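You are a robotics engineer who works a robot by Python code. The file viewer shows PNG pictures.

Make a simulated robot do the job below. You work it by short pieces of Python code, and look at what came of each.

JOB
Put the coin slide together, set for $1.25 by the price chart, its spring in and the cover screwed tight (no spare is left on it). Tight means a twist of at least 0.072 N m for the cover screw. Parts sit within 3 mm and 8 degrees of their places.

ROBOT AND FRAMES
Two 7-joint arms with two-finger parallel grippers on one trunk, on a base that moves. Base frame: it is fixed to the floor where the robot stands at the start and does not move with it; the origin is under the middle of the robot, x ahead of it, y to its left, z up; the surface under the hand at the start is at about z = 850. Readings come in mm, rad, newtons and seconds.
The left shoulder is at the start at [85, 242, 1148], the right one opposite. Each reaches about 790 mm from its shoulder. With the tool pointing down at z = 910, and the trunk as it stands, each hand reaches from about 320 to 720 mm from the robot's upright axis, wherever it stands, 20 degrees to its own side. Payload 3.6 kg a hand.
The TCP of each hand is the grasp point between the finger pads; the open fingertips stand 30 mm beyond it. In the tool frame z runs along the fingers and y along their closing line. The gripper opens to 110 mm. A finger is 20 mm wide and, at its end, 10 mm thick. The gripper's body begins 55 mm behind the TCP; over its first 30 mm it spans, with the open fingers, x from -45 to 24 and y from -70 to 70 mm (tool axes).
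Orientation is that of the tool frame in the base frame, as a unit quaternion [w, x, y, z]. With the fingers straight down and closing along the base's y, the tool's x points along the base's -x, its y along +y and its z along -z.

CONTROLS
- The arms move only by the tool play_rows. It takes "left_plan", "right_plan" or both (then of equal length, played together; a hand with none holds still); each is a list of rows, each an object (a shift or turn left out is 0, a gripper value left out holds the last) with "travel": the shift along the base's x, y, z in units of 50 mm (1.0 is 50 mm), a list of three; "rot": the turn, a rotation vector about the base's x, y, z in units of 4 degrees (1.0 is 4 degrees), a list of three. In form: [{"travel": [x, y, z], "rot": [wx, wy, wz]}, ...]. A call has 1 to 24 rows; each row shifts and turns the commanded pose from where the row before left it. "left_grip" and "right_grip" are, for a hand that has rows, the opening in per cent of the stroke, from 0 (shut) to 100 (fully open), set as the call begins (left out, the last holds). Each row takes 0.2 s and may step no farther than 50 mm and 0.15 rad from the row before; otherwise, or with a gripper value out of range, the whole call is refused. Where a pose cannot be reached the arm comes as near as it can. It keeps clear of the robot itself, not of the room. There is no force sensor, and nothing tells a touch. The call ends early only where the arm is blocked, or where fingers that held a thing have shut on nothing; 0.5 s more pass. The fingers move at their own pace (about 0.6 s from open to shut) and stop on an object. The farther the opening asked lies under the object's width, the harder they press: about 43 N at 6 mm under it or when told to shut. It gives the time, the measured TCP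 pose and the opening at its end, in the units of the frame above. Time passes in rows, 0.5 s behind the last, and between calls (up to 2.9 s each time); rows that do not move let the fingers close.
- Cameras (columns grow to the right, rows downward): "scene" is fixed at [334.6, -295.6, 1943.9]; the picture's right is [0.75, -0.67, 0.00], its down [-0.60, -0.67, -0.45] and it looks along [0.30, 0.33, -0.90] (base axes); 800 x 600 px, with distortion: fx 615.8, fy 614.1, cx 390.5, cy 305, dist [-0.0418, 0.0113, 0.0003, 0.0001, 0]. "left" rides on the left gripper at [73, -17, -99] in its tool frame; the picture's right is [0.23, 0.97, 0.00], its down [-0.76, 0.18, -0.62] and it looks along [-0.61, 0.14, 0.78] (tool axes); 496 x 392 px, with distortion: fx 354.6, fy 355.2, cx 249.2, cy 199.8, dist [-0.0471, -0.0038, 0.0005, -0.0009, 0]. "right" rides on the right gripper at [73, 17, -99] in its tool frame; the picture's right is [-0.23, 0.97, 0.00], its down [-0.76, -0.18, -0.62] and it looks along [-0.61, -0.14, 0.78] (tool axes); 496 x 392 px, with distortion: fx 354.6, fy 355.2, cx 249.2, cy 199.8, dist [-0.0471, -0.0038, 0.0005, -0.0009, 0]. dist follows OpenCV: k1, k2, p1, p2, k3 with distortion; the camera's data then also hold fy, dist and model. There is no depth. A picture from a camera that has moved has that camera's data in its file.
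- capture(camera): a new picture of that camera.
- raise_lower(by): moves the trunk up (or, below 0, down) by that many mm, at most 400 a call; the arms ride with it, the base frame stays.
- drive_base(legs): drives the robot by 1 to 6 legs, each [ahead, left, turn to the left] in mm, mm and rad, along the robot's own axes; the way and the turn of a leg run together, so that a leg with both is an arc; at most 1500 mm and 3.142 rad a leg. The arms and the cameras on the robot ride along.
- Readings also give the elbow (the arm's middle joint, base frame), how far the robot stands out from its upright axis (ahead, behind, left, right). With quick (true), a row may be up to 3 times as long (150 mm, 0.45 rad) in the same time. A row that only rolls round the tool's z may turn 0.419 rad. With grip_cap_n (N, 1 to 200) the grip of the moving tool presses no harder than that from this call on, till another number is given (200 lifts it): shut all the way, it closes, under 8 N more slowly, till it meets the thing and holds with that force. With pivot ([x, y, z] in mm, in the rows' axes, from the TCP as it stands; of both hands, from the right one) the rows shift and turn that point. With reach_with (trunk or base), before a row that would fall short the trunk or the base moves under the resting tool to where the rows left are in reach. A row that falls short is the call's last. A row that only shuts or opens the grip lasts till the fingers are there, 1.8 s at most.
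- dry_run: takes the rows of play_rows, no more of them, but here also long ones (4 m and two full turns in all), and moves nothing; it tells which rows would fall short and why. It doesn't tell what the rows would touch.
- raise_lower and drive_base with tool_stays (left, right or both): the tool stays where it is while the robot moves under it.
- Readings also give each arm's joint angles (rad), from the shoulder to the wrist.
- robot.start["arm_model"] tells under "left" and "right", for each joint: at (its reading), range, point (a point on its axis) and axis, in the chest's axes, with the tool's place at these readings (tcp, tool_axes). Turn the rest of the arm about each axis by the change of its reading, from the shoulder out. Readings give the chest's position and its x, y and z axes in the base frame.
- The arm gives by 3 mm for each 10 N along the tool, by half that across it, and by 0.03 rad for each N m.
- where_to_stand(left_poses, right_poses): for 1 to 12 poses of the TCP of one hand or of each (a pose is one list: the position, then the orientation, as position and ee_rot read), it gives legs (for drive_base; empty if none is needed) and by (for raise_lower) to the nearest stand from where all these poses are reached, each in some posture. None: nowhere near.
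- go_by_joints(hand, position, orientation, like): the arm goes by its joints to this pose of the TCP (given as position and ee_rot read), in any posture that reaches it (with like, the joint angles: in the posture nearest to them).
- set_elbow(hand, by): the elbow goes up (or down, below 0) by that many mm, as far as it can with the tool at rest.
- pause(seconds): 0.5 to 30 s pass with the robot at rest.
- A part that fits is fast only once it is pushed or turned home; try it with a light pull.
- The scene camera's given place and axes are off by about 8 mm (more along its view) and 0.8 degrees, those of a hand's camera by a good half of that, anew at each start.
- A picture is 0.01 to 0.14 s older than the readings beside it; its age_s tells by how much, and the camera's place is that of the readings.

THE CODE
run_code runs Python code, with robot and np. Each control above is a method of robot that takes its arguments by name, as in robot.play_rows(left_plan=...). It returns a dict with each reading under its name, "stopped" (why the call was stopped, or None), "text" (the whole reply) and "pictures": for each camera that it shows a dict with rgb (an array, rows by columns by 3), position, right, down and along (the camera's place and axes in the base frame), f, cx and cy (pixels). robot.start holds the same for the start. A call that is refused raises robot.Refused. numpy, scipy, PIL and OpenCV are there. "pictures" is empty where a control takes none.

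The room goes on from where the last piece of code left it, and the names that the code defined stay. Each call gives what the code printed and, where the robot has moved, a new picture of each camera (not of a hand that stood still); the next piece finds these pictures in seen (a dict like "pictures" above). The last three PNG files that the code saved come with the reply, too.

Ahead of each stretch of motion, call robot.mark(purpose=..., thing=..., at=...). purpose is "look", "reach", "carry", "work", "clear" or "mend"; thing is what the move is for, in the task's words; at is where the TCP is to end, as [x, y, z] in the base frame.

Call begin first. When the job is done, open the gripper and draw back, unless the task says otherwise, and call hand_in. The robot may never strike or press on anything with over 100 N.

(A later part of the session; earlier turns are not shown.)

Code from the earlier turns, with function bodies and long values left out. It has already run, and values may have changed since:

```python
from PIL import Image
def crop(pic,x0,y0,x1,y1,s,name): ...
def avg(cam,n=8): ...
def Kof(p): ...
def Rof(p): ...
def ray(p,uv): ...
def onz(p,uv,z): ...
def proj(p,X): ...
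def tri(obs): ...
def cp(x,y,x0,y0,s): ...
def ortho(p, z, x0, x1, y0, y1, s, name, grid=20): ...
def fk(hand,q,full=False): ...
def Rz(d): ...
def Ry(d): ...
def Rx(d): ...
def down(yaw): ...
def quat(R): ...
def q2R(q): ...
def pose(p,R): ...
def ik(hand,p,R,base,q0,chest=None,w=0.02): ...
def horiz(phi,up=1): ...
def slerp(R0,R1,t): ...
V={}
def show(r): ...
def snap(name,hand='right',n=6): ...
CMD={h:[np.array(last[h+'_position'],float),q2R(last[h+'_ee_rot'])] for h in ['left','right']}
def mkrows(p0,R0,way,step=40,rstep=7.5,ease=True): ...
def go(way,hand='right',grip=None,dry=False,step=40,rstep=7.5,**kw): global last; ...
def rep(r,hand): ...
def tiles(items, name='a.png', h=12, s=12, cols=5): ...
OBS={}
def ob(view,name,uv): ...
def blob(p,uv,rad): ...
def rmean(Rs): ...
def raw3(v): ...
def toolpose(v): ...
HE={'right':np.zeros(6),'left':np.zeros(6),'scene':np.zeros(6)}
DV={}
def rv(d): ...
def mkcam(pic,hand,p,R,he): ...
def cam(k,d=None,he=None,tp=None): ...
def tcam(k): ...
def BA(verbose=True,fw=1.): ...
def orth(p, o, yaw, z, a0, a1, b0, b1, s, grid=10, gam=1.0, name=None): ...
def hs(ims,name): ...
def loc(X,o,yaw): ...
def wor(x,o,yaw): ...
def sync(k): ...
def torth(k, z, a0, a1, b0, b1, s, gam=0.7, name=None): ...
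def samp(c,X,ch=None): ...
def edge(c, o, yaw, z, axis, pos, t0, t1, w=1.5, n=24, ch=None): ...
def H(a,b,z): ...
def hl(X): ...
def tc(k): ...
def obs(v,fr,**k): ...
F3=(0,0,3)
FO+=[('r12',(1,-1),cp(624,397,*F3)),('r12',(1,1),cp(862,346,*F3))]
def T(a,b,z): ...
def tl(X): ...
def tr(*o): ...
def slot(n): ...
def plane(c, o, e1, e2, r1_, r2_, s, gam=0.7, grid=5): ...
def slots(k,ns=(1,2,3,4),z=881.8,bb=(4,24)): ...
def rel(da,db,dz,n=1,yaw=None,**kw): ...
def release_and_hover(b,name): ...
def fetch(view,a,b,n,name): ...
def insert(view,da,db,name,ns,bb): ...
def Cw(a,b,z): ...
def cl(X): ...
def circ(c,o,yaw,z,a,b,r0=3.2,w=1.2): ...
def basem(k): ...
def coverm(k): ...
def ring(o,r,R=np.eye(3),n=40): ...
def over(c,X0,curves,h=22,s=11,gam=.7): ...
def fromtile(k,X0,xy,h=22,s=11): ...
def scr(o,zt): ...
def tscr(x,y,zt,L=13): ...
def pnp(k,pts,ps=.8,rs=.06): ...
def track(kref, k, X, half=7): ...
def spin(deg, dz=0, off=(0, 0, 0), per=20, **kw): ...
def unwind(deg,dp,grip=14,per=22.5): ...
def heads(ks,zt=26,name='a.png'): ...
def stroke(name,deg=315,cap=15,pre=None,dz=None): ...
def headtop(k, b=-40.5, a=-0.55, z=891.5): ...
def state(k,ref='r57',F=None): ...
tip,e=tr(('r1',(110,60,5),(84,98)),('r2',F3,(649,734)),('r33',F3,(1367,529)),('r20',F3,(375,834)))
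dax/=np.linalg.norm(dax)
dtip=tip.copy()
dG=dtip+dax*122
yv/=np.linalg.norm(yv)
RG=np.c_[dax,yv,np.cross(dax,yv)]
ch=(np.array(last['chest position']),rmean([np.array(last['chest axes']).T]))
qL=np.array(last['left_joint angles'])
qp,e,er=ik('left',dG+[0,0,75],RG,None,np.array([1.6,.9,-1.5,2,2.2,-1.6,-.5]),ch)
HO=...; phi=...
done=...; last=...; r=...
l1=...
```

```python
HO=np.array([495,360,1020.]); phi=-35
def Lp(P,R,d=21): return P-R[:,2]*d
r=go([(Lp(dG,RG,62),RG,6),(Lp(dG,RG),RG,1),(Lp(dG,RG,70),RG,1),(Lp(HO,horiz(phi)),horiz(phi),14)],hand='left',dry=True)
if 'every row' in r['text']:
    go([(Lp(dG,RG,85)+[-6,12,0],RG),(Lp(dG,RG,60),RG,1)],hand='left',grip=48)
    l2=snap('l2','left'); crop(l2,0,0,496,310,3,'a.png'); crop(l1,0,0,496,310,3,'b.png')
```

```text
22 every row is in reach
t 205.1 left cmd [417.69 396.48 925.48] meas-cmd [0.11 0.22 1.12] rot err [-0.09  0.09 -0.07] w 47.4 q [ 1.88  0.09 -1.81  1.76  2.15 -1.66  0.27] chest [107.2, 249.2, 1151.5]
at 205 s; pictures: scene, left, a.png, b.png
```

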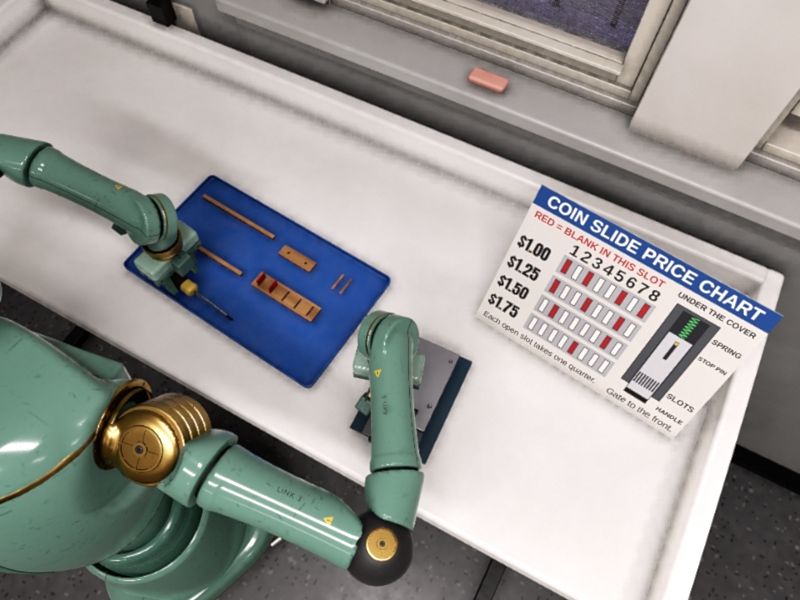

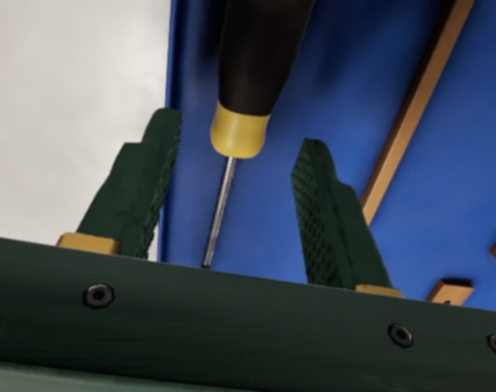

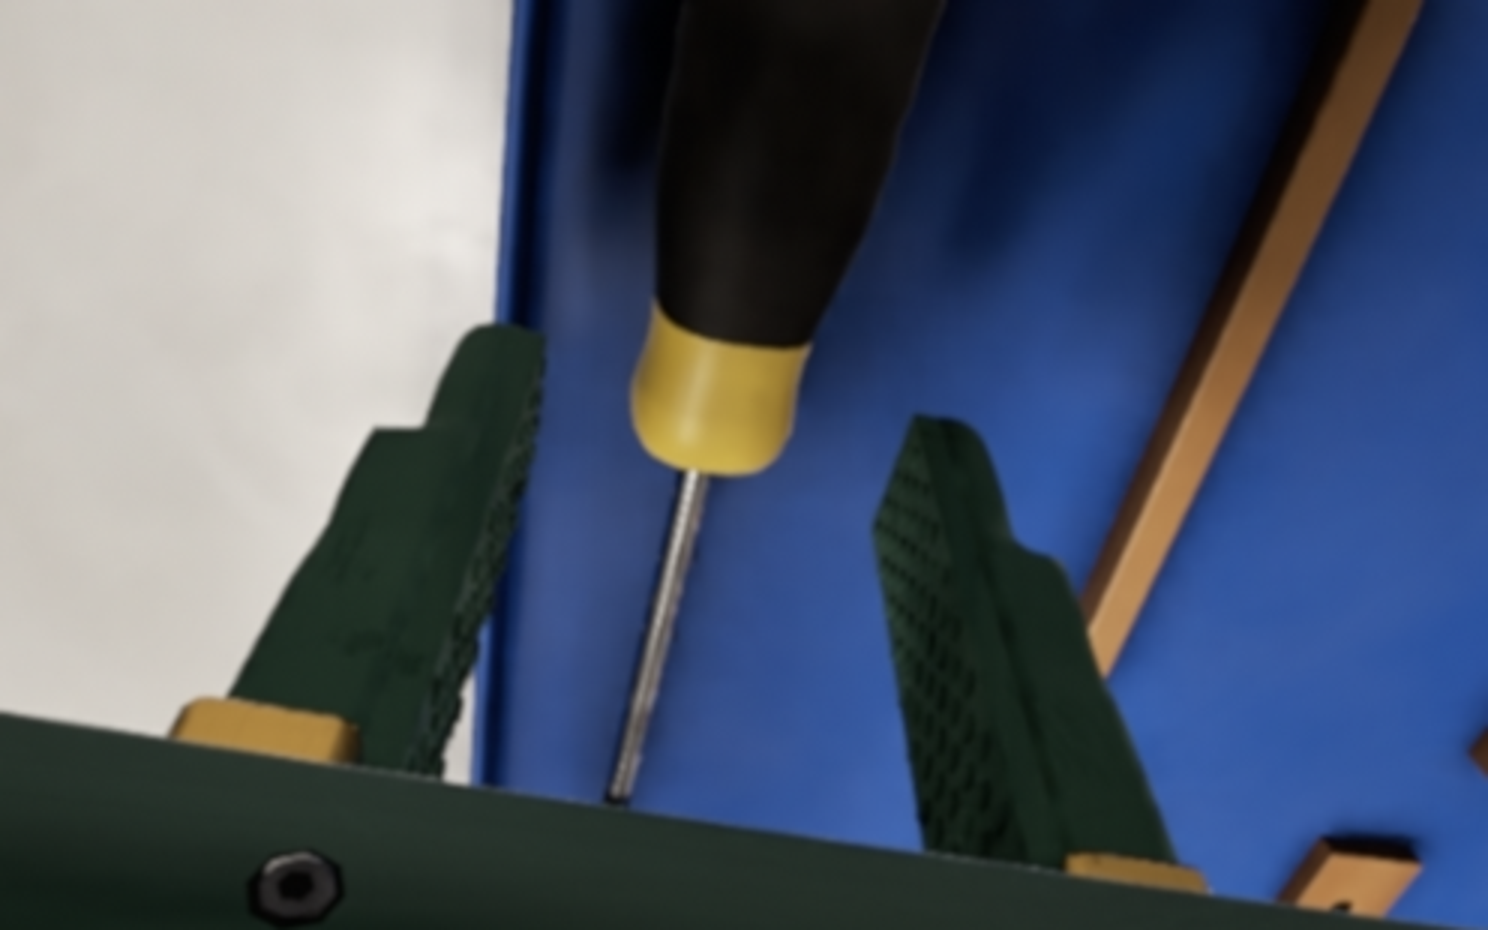

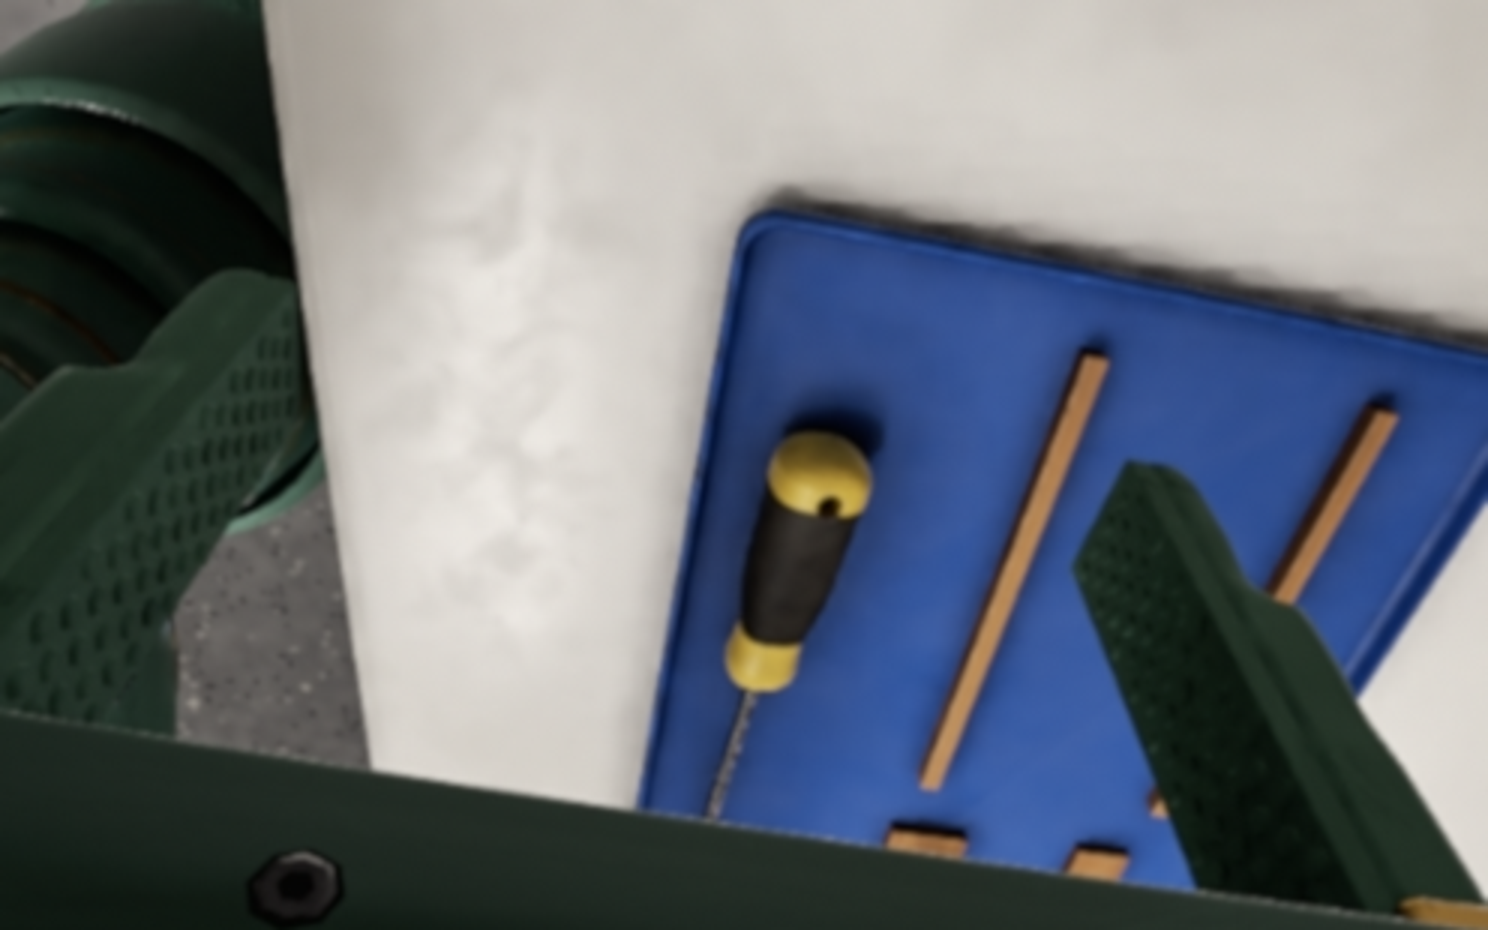

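```python
FO+=[('l1',(1,-1),cp(297,281,*F3)),('l1',(1,1),cp(1128,459,*F3)),('l1',(-1,1),cp(1072,569,*F3)),('l2',(1,-1),cp(546,333,*F3)),('l2',(1,1),cp(915,413,*F3)),('l2',(-1,1),cp(872,524,*F3))]
obs('l2',F3,rkFL=(1322,851),rkBL=(1424,860)); obs('l1',F3,rkFL=(888,838),rkBL=(966,843),drvhole=(829,508))
HE0={k:v.copy() for k,v in HE.items()}
BA()
c=cam('l2'); print(c['tp']-CMD['left'][0])
Image.fromarray(np.vstack([plane(cam(k),dtip,dax,-RG[:,1],(-5,220),(-30,30),6.5,grid=10) for k in ['l1','l2']])).save('a.png')
```

```text
l0 rms 0.24 d [ 1.41 -0.29  0.39  0.01 -0.06  0.03] []
l1 rms 0.78 d [ 0.53  0.22  0.01  0.05 -0.06  0.14] [('rkFL', array([ 1.46, -0.96]))]
l2 rms 22.86 d [-52.91  -9.68  -0.36  -0.02   0.08  -0.65] [('rkFL', array([-37.17,  -0.63])), ('rkBL', array([-26.61,   0.66]))]
r0 rms 0.25 d [-0.8   0.5   0.27 -0.02 -0.02 -0.03] []
r1 rms 0.27 d [ 0.18 -0.05 -0.02 -0.02 -0.    0.02] [('gateFL', array([-0.19,  0.93])), ('rkFL', array([-0.77,  0.53]))]
r12 rms 0.31 d [ 0.61  0.02  0.41 -0.02 -0.04 -0.02] []
r13 rms 0.29 d [-0.16 -0.33 -0.27  0.02  0.02 -0.02] []
r16 rms 0.27 d [ 0.15  0.28 -0.28 -0.01  0.   -0.02] []
r17 rms 0.17 d [-0.08 -0.44  0.36 -0.01 -0.01 -0.02] []
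r19 rms 0.2 d [-0.21  0.13  0.09  0.02  0.01  0.03] []
r2 rms 0.31 d [ 0.08  0.15  0.2  -0.   -0.03 -0.01] [('gateBR', array([-0.32,  0.9 ]))]
r20 rms 0.09 d [-0.11  0.2   0.02  0.01  0.    0.  ] []
r22 rms 0.18 d [ 0.18  0.35 -0.07  0.01  0.01 -0.01] []
r3 rms 0.14 d [ 0.45 -0.13 -0.38 -0.01 -0.03 -0.01] []
r33 rms 0.15 d [ 0.07  0.31 -0.18  0.03 -0.    0.02] []
r38 rms 0.3 d [-0.    0.21 -0.01  0.    0.    0.01] []
r39 rms 0.16 d [-0.16  0.35  0.09 -0.01  0.    0.02] []
r4 rms 0.14 d [-0.31  0.37  0.3   0.01  0.    0.  ] []
r42 rms 0.17 d [ 0.26 -0.35  0.03 -0.01 -0.01  0.01] []
r6 rms 0.15 d [-0.03 -0.31  0.1  -0.02  0.   -0.01] []
r7 rms 0.1 d [-0.31 -0.28  0.25 -0.03  0.01 -0.03] []
r8 rms 0.2 d [-0.18  0.02 -0.2   0.01 -0.02  0.03] []
r9 rms 0.1 d [ 0.31  0.04 -0.2   0.   -0.   -0.02] []
sc rms 0.23 d [ 0. -0.  0.  0. -0.  0.] []
finger r3 -1 1 [ 0.26 -1.52]
finger r12 1 -1 [ 1.   -0.32]
finger l1 1 -1 [-0.88  0.24]
finger l1 1 1 [ 1.16 -0.44]
finger l1 -1 1 [ 0.86 -0.69]
finger l2 1 -1 [0.98 0.2 ]
finger l2 -1 1 [0.05 1.09]
{'right': array([-1.07, -1.93,  2.06, -0.06, -0.42, -0.17]), 'left': array([-2.29,  3.88,  3.62, -0.2 ,  0.01,  0.01]), 'scene': array([ 1.49, -0.04,  1.8 , -0.31,  0.09,  0.11])} [-0.39  0.53] sd [0.24 0.2  0.28 0.06 0.07 0.05]
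[-53.25  -9.81   0.46]
at 205 s; pictures: a.png
```

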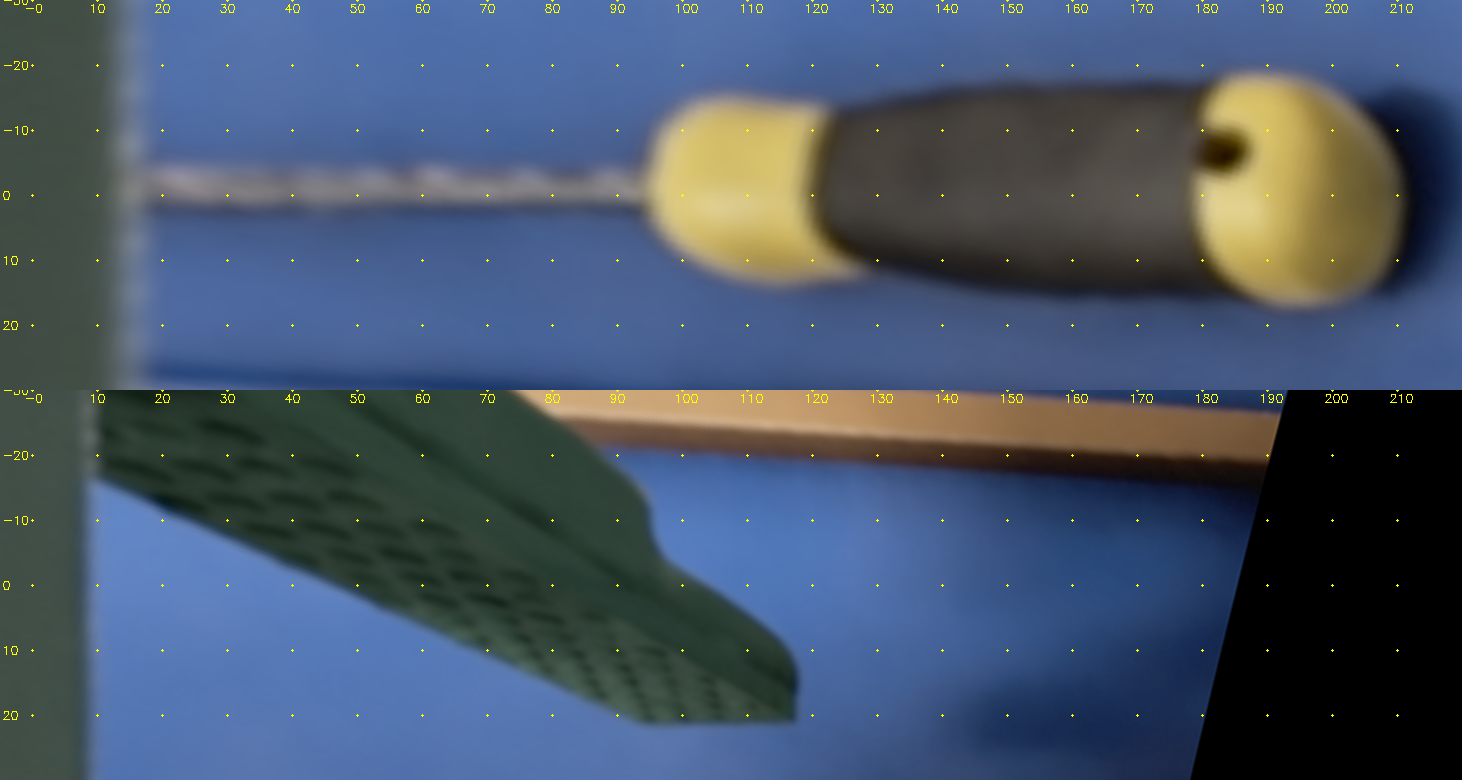

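```python
OBS[('l2','srFL')]=OBS.pop(('l2','rkFL')); OBS[('l2','srBL')]=OBS.pop(('l2','rkBL')); DV.pop('l2'); DV.pop('l1')
BA(False); print(DV['l0'],DV['l1'],DV['l2'])
c=cam('l2'); print(c['tp']-CMD['left'][0])
Image.fromarray(np.vstack([plane(cam(k),dtip,dax,RG[:,1],(-5,220),(-30,30),6.5,grid=10) for k in ['l1','l2']])).save('a.png')
```

```text
{'right': array([-1.24, -1.9 ,  2.14, -0.06, -0.38, -0.15]), 'left': array([-2.07,  3.55,  2.97, -0.2 ,  0.03, -0.29]), 'scene': array([ 1.27,  0.02,  1.32, -0.32,  0.08,  0.12])} [-0.42  0.59] sd [0.23 0.2  0.28 0.06 0.07 0.05]
[ 1.41 -0.8   0.2   0.01 -0.04 -0.21] [ 0.1   0.03 -0.05  0.03 -0.    0.03] [ 0.03  0.07 -0.06  0.    0.01  0.  ]
[-0.31 -0.07  0.76]
at 205 s; pictures: a.png
```

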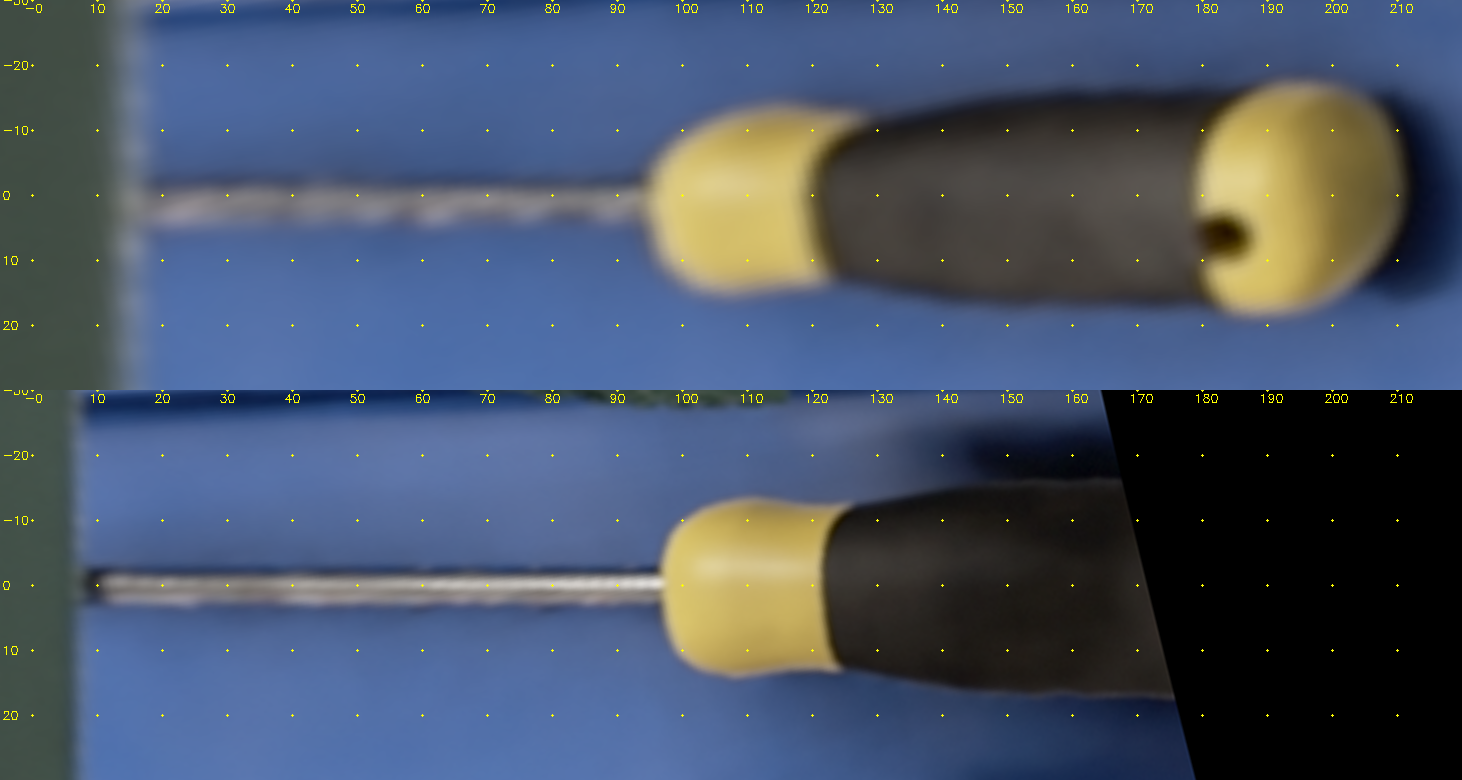

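```python
sync('l2')
go([(Lp(dG,RG),RG,2)],hand='left')
go([(CMD['left'][0],None,1)],hand='left',grip=0,grip_cap_n=200); snap('l3','left')
robot.mark(purpose='carry',thing='screwdriver',at=list(Lp(HO,horiz(phi))))
go([(Lp(dG,RG)+[3,0,45],RG,2)],hand='left'); snap('l4','left')
Image.fromarray(np.vstack([plane(tcam(k),(0,0,21),(1,0,0),(0,1,0),(-110,70),(-30,30),7,grid=10) for k in ['l3','l4']])).save('a.png')
```

```text
sync l2 actual-cmd [-0.31 -0.07  0.76] [-0.12  0.22  0.01]
t 205.9 left cmd [417.16 398.92 886.56] meas-cmd [-0.16  0.78 -2.06] rot err [ 0.25 -0.04  0.09] w 47.3 q [ 1.8   0.09 -1.85  1.75  2.03 -1.61  0.26] chest [107.2, 249.3, 1151.5]
t 206.5 left cmd [417.16 398.92 886.56] meas-cmd [ 0.14  1.08 -1.76] rot err [ 0.25 -0.04  0.18] w 26.2 q [ 1.8   0.09 -1.85  1.75  2.03 -1.61  0.26] chest [107.1, 249.3, 1151.5]
t 207.4 left cmd [420.16 398.92 931.56] meas-cmd [ 0.04  0.68 -0.06] rot err [ 0.25 -0.04  0.18] w 26.2 q [ 1.9   0.1  -1.81  1.76  2.16 -1.67  0.26] chest [107.1, 249.3, 1151.5]
at 207 s; pictures: scene, left, a.png
```

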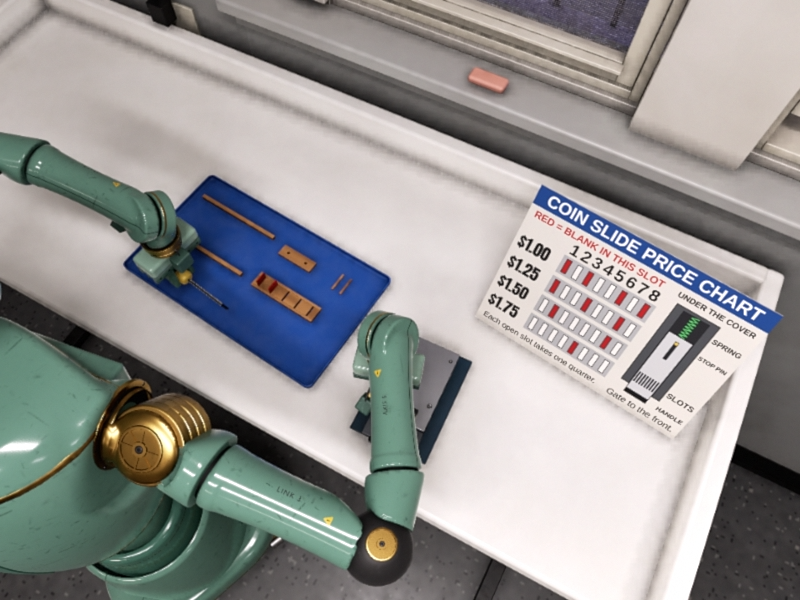

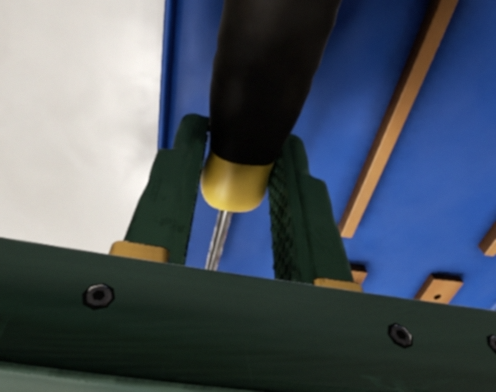

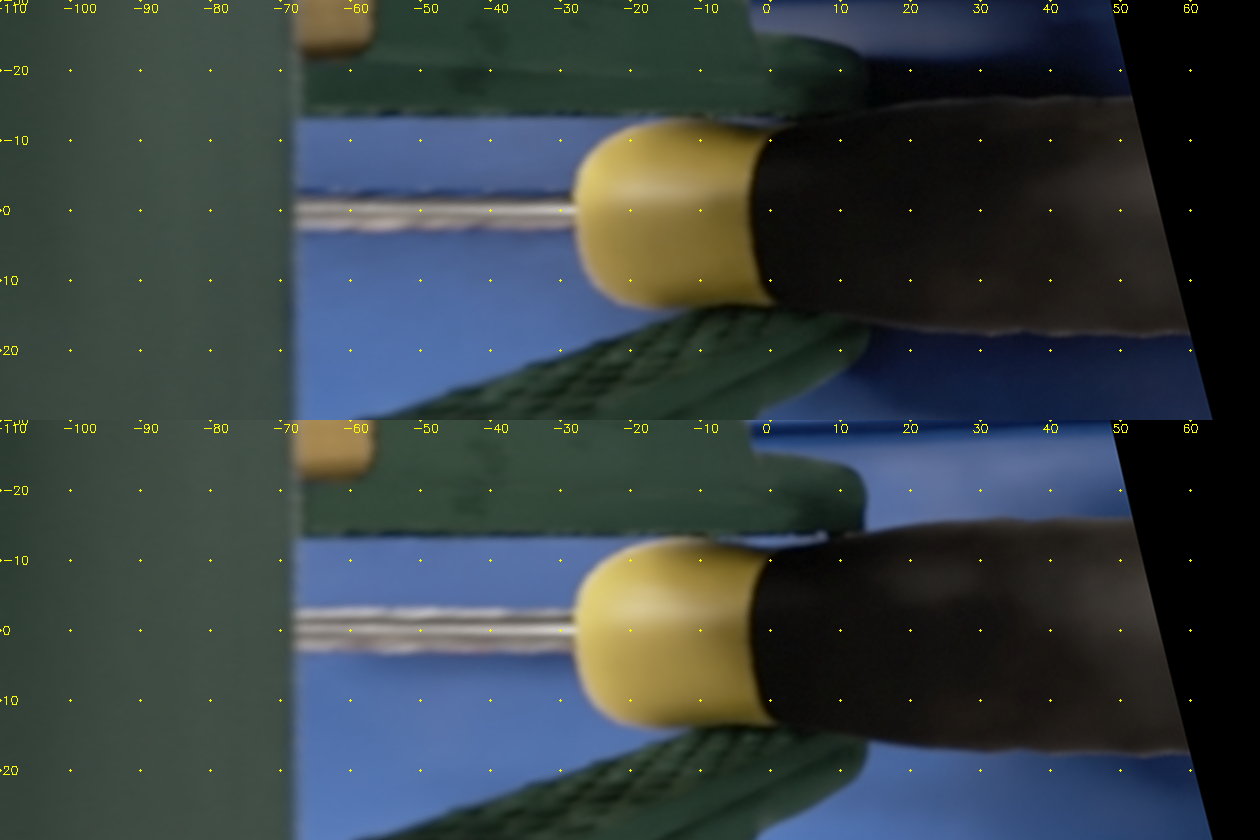

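```python
def go2(wl,wr,gl=None,gr=None,dry=False,**kw):
    global last
    a,pl,Rl=mkrows(*CMD['left'],wl); b,pr,Rr_=mkrows(*CMD['right'],wr); z={'travel':[0,0,0],'rot':[0,0,0]}; n=max(len(a),len(b)); a+=[z]*(n-len(a)); b+=[z]*(n-len(b))
    if dry: r=robot.dry_run(left_plan=a,right_plan=b); print(n,r['text']); return r
    if gl is not None: kw['left_grip']=min(100,gl/1.1)
    if gr is not None: kw['right_grip']=min(100,gr/1.1)
    r=robot.play_rows(left_plan=a,right_plan=b,**kw); last=r; CMD['left']=[pl,Rl]; CMD['right']=[pr,Rr_]; rep(r,'left'); rep(r,'right'); return r
sync('r61'); sync('l4')
HO=np.array([495,360,1020.]); RH=horiz(phi); pa,Ra=CMD['left']; pb=Lp(HO,RH,19.7); N=16; wl=[]
for i in range(1,N+1):
    t=i/N; p=pa+(pb-pa)*t; p[2]=pa[2]+(pb[2]-pa[2])*(1-(1-t)**3); wl.append((p,slerp(Ra,RH,t),1))
print(np.array([w[0]+w[1]@[-122,0,20] for w in wl]).T)
WL=[(pa.copy(),Ra.copy(),1)]+wl
p,R=CMD['right']; pm=HO+[22,-45,138]
wr=[(p+[2,3,38],Rz(5)@R,1),(p+(pm-p)*.45+[0,0,45],down(phi+180-52),7),(pm,down(phi+180),8)]
r=go2(wl,wr,dry=True)
if 'every row' in r['text']:
    robot.mark(purpose='carry',thing='screwdriver, handed to the right hand',at=list(pb))
    go2(wl,wr); snap('l5','left'); snap('r62'); crop(V['r62']['pic'],0,0,496,310,3,'a.png')
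```

```text
sync r61 actual-cmd [0.72 0.7  4.05] [-0.03 -0.06 -0.05]
sync l4 actual-cmd [-0.17  0.81  0.19] [ 0.14 -0.14  0.24]
[[438.88 432.6  427.23 422.98 420.08 418.69 418.95 420.94 424.73 430.29 437.58 446.51 456.93 468.68 481.53 495.25]
 [279.95 279.37 280.32 282.74 286.52 291.5  297.51 304.35 311.79 319.58 327.48 335.22 342.56 349.25 355.07 359.83]
 [913.69 920.73 925.17 927.34 927.57 926.22 923.63 920.17 916.16 911.95 907.84 904.13 901.08 898.91 897.83 898.  ]]
16 every row is in reach
Traceback (most recent call last):
  File "code79", line 20, in <module>
    go2(wl,wr); snap('l5','left'); snap('r62'); crop(V['r62']['pic'],0,0,496,310,3,'a.png')
    ~~~^^^^^^^
  File "code79", line 8, in go2
    r=robot.play_rows(left_plan=a,right_plan=b,**kw); last=r; CMD['left']=[pl,Rl]; CMD['right']=[pr,Rr_]; rep(r,'left'); rep(r,'right'); return r
Refused: row 1 steps farther than a row can; nothing moved
at 207 s; pictures: scene
```

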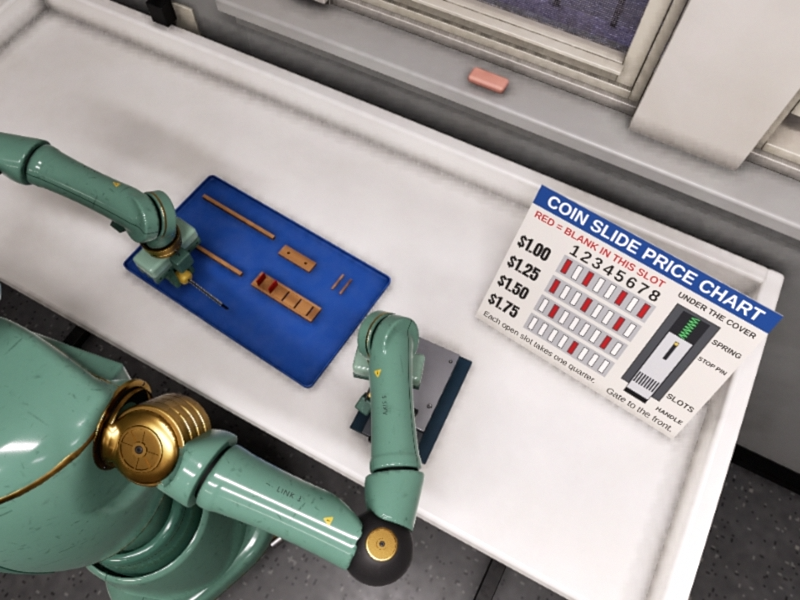

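```python
N=18; wl=[]
for i in range(1,N+1):
    t=i/N; p_=pa+(pb-pa)*t; p_[2]=pa[2]+(pb[2]-pa[2])*(1-(1-t)**3); wl.append((p_,slerp(Ra,RH,t),1))
WL=[(pa.copy(),Ra.copy(),1)]+wl
p,R=CMD['right']
wr=[(p+[2,3,38],Rz(5)@R,1),(p+(pm-p)*.45+[0,0,45],down(phi+180-52),8),(pm,down(phi+180),9)]
go2(wl,wr,gr=54); snap('l5','left'); snap('r62'); crop(V['r62']['pic'],0,0,496,310,3,'a.png')
```

```text
t 212.3 left cmd [ 478.86  371.3  1020.  ] meas-cmd [ 1.84 -1.9  -1.4 ] rot err [ 0.15 -0.05 -0.08] w 26.2 q [ 1.95  0.34 -2.24  2.12 -0.57 -0.99 -0.44] chest [107.7, 249.3, 1151.4]
t 212.3 right cmd [ 517.  315. 1158.] meas-cmd [-0.2 -1.7  1. ] rot err [0.   0.   0.31] w 54.0 q [ 2.38  0.61 -1.73  1.75 -1.74  2.07  1.56] chest [107.7, 249.3, 1151.4]
at 212 s; pictures: scene, right, left, a.png
```

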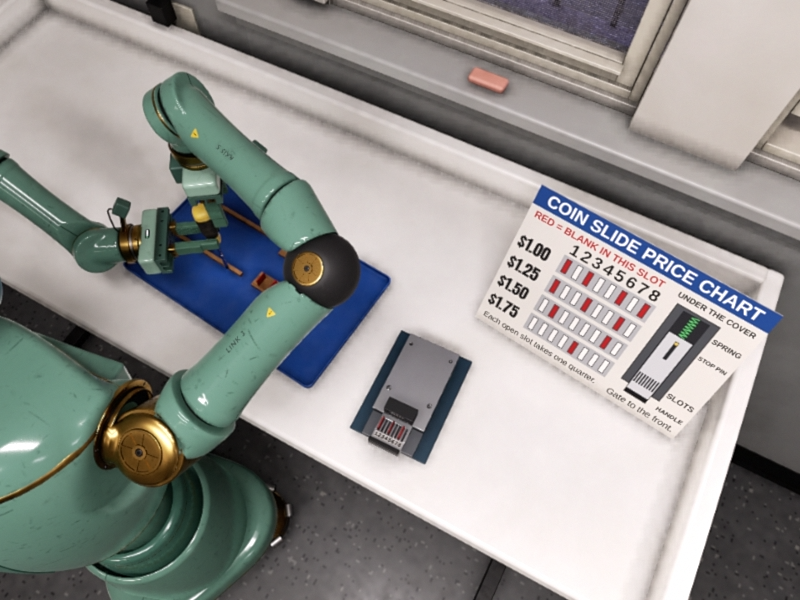

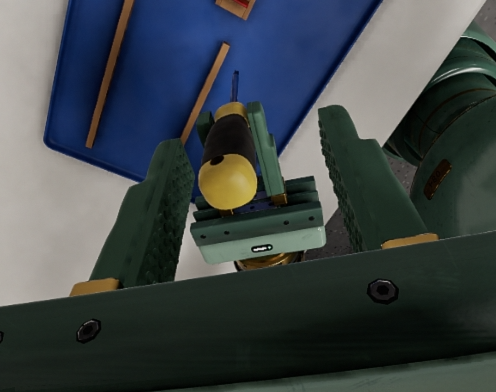

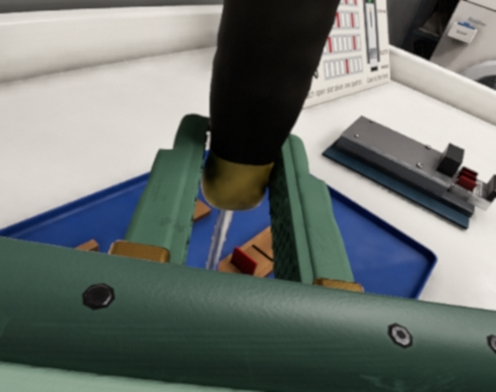

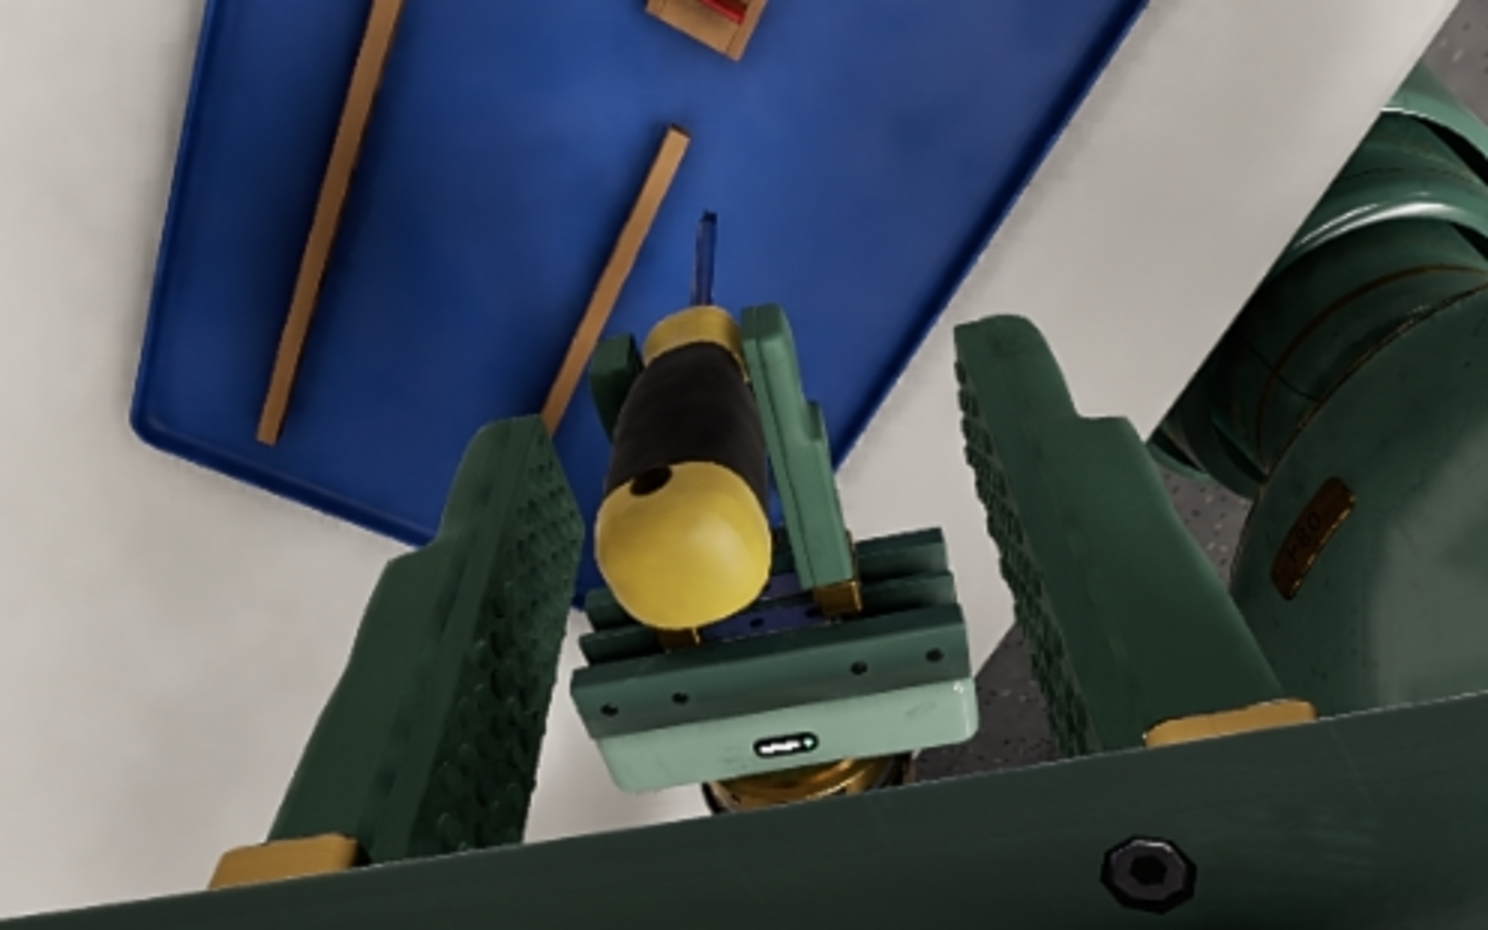

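```python
sync('r62'); cL=cam('l5'); A0=cL['tp']+cL['tR']@[0,0.3,19.7]; print(A0)
robot.mark(purpose='reach',thing='screwdriver handle',at=list(A0+[0,0,50]))
go([(A0+[0,0,124],down(phi+180),2)]); snap('r63')
def dmodel(tp,up):
    up=np.array(up,float)/np.linalg.norm(up); e1=np.cross(up,[0,1,0]); e1/=np.linalg.norm(e1); R=np.c_[e1,np.cross(up,e1),up]
    return [np.array([tp+up*s for s in np.arange(0,102,6)]),ring(tp+up*110,13.7,R,60),ring(tp+up*128,13.2,R,60),ring(tp+up*190,17,R,80),ring(tp+up*4,2.5,R,12)]
tp0=cL['tp']+cL['tR']@[-122,0.3,19.7]; up0=cL['tR'][:,0]
hs([over(cam(k),tp0+up0*140,dmodel(tp0,up0),h=95,s=4) for k in ['r62','r63']],'a.png')
hs([over(cam(k),tp0+up0*50,dmodel(tp0,up0),h=30,s=12) for k in ['r62','r63']],'b.png')
sc2=dict(cam('sc')); sc2['rgb']=avg('scene')['rgb']
hs([over(sc2,tp0+up0*110,dmodel(tp0,up0),h=45,s=8),over(cL,tp0+up0*125,dmodel(tp0,up0),h=120,s=3)],'c.png')
```

```text
sync r62 actual-cmd [ 0.11 -1.43  1.21] [-0.01 -0.05  0.24]
[ 496.11  357.4  1019.51]
t 213.2 right cmd [ 496.11  357.4  1143.51] meas-cmd [ 0.29  0.5  -0.41] rot err [-0.14 -0.07  0.2 ] w 54.0 q [ 2.31  0.47 -1.7   1.7  -1.74  2.02  1.67] chest [107.7, 249.3, 1151.4]
at 213 s; pictures: scene, right, left, a.png, b.png, c.png
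```

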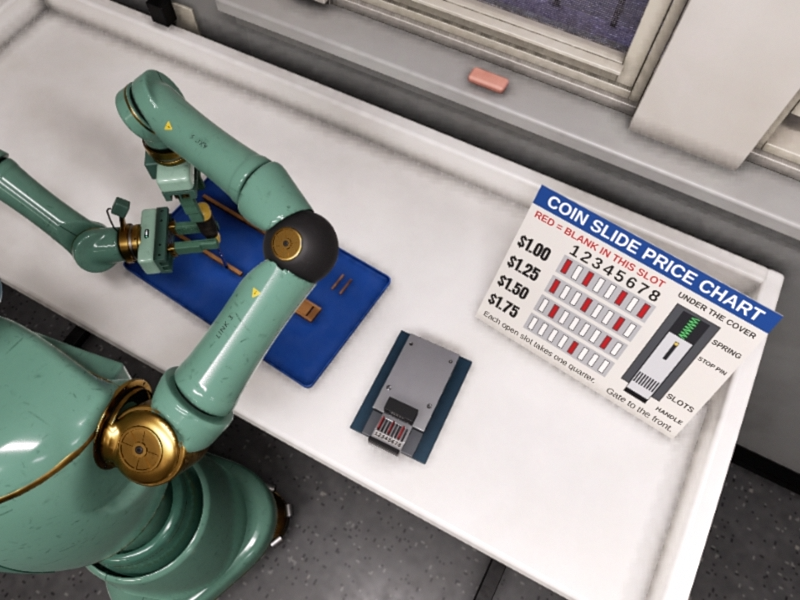

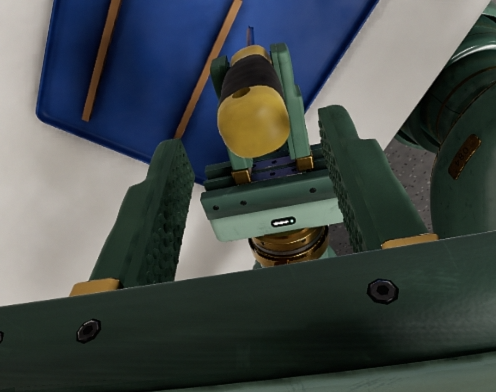

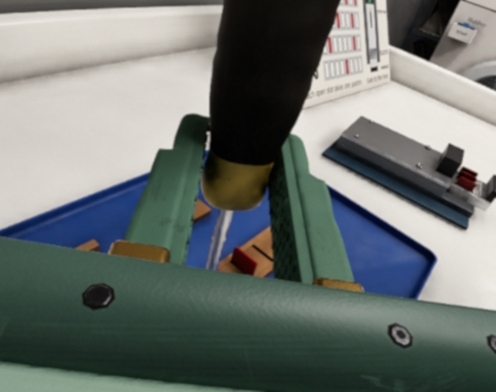

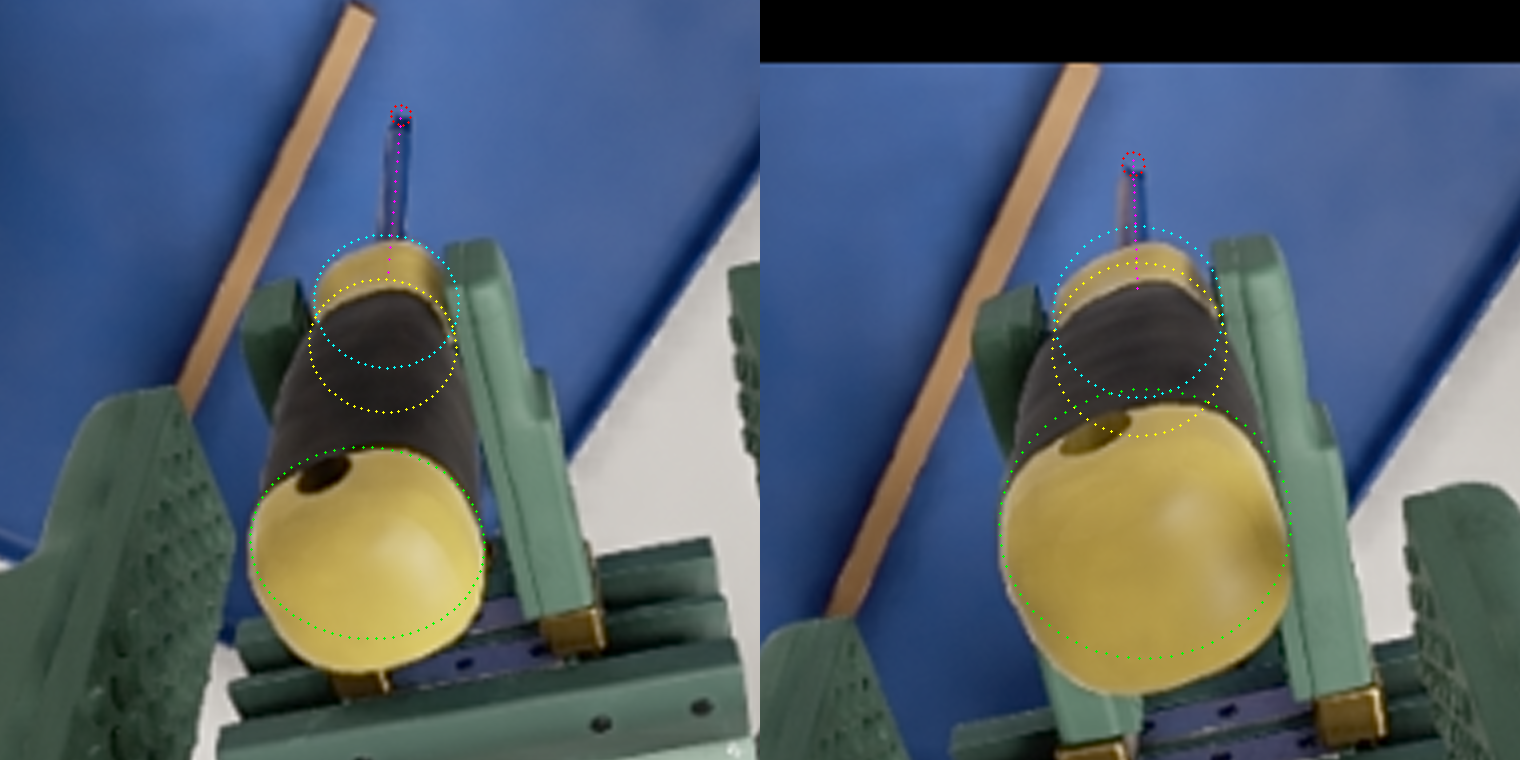

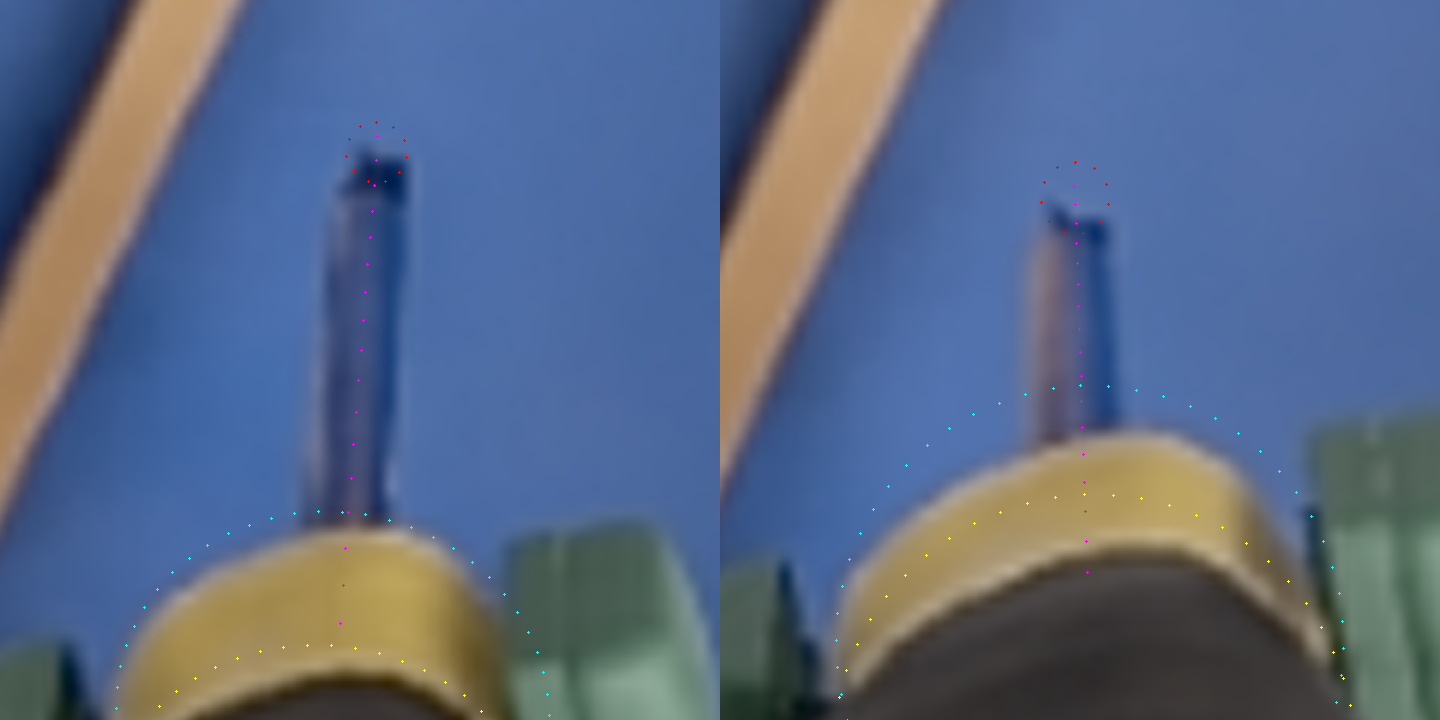

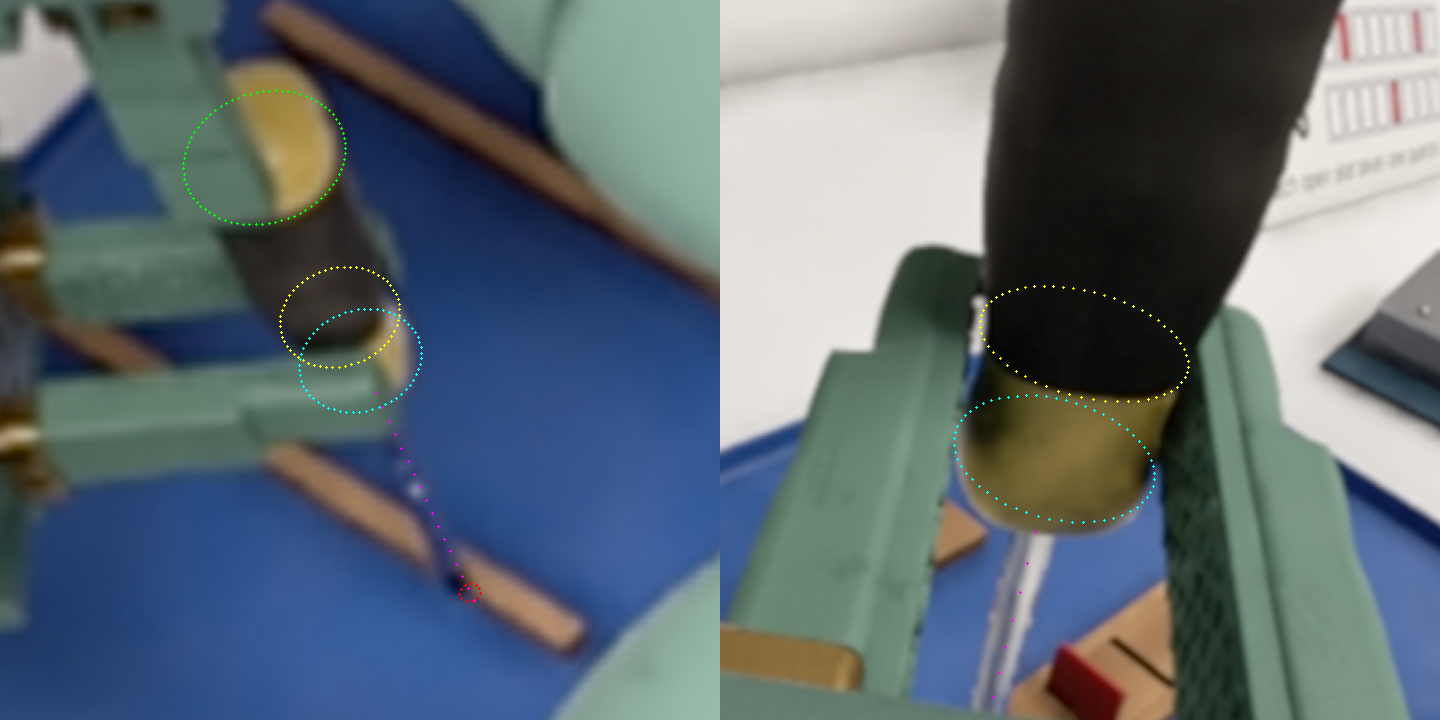

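```python
sync('r63'); xr=down(phi+180)[:,0]
tp1=tp0-2.9*xr; g1=tp0+up0*172-0.8*xr; up1=(g1-tp1)/np.linalg.norm(g1-tp1); z=-up1; y=np.cross(z,xr); y/=np.linalg.norm(y); RR=np.c_[np.cross(y,z),y,z]
go([(g1+up1*40,RR,1),(g1,RR,2)]); snap('r64'); snap('l6','left')
c=cam('r64'); print(c['tR'].T@(g1-c['tp']))
hs([over(c,tp1+up1*130,dmodel(tp1,up1),h=120,s=3),over(cam('l6'),tp1+up1*140,dmodel(tp1,up1),h=120,s=3)],'a.png')
```

```text
sync r63 actual-cmd [0.69 0.18 0.27] [-0.2  -0.09  0.11]
t 214.3 right cmd [ 495.4   357.76 1069.51] meas-cmd [-0.2   1.84 -0.71] rot err [ 0.06  0.15 -0.38] w 54.0 q [ 2.17  0.52 -1.73  1.83 -1.78  1.84  1.84] chest [108.6, 249.8, 1152.3]
[ 0.13  0.95 -1.02]
at 214 s; pictures: scene, right, left, a.png
```

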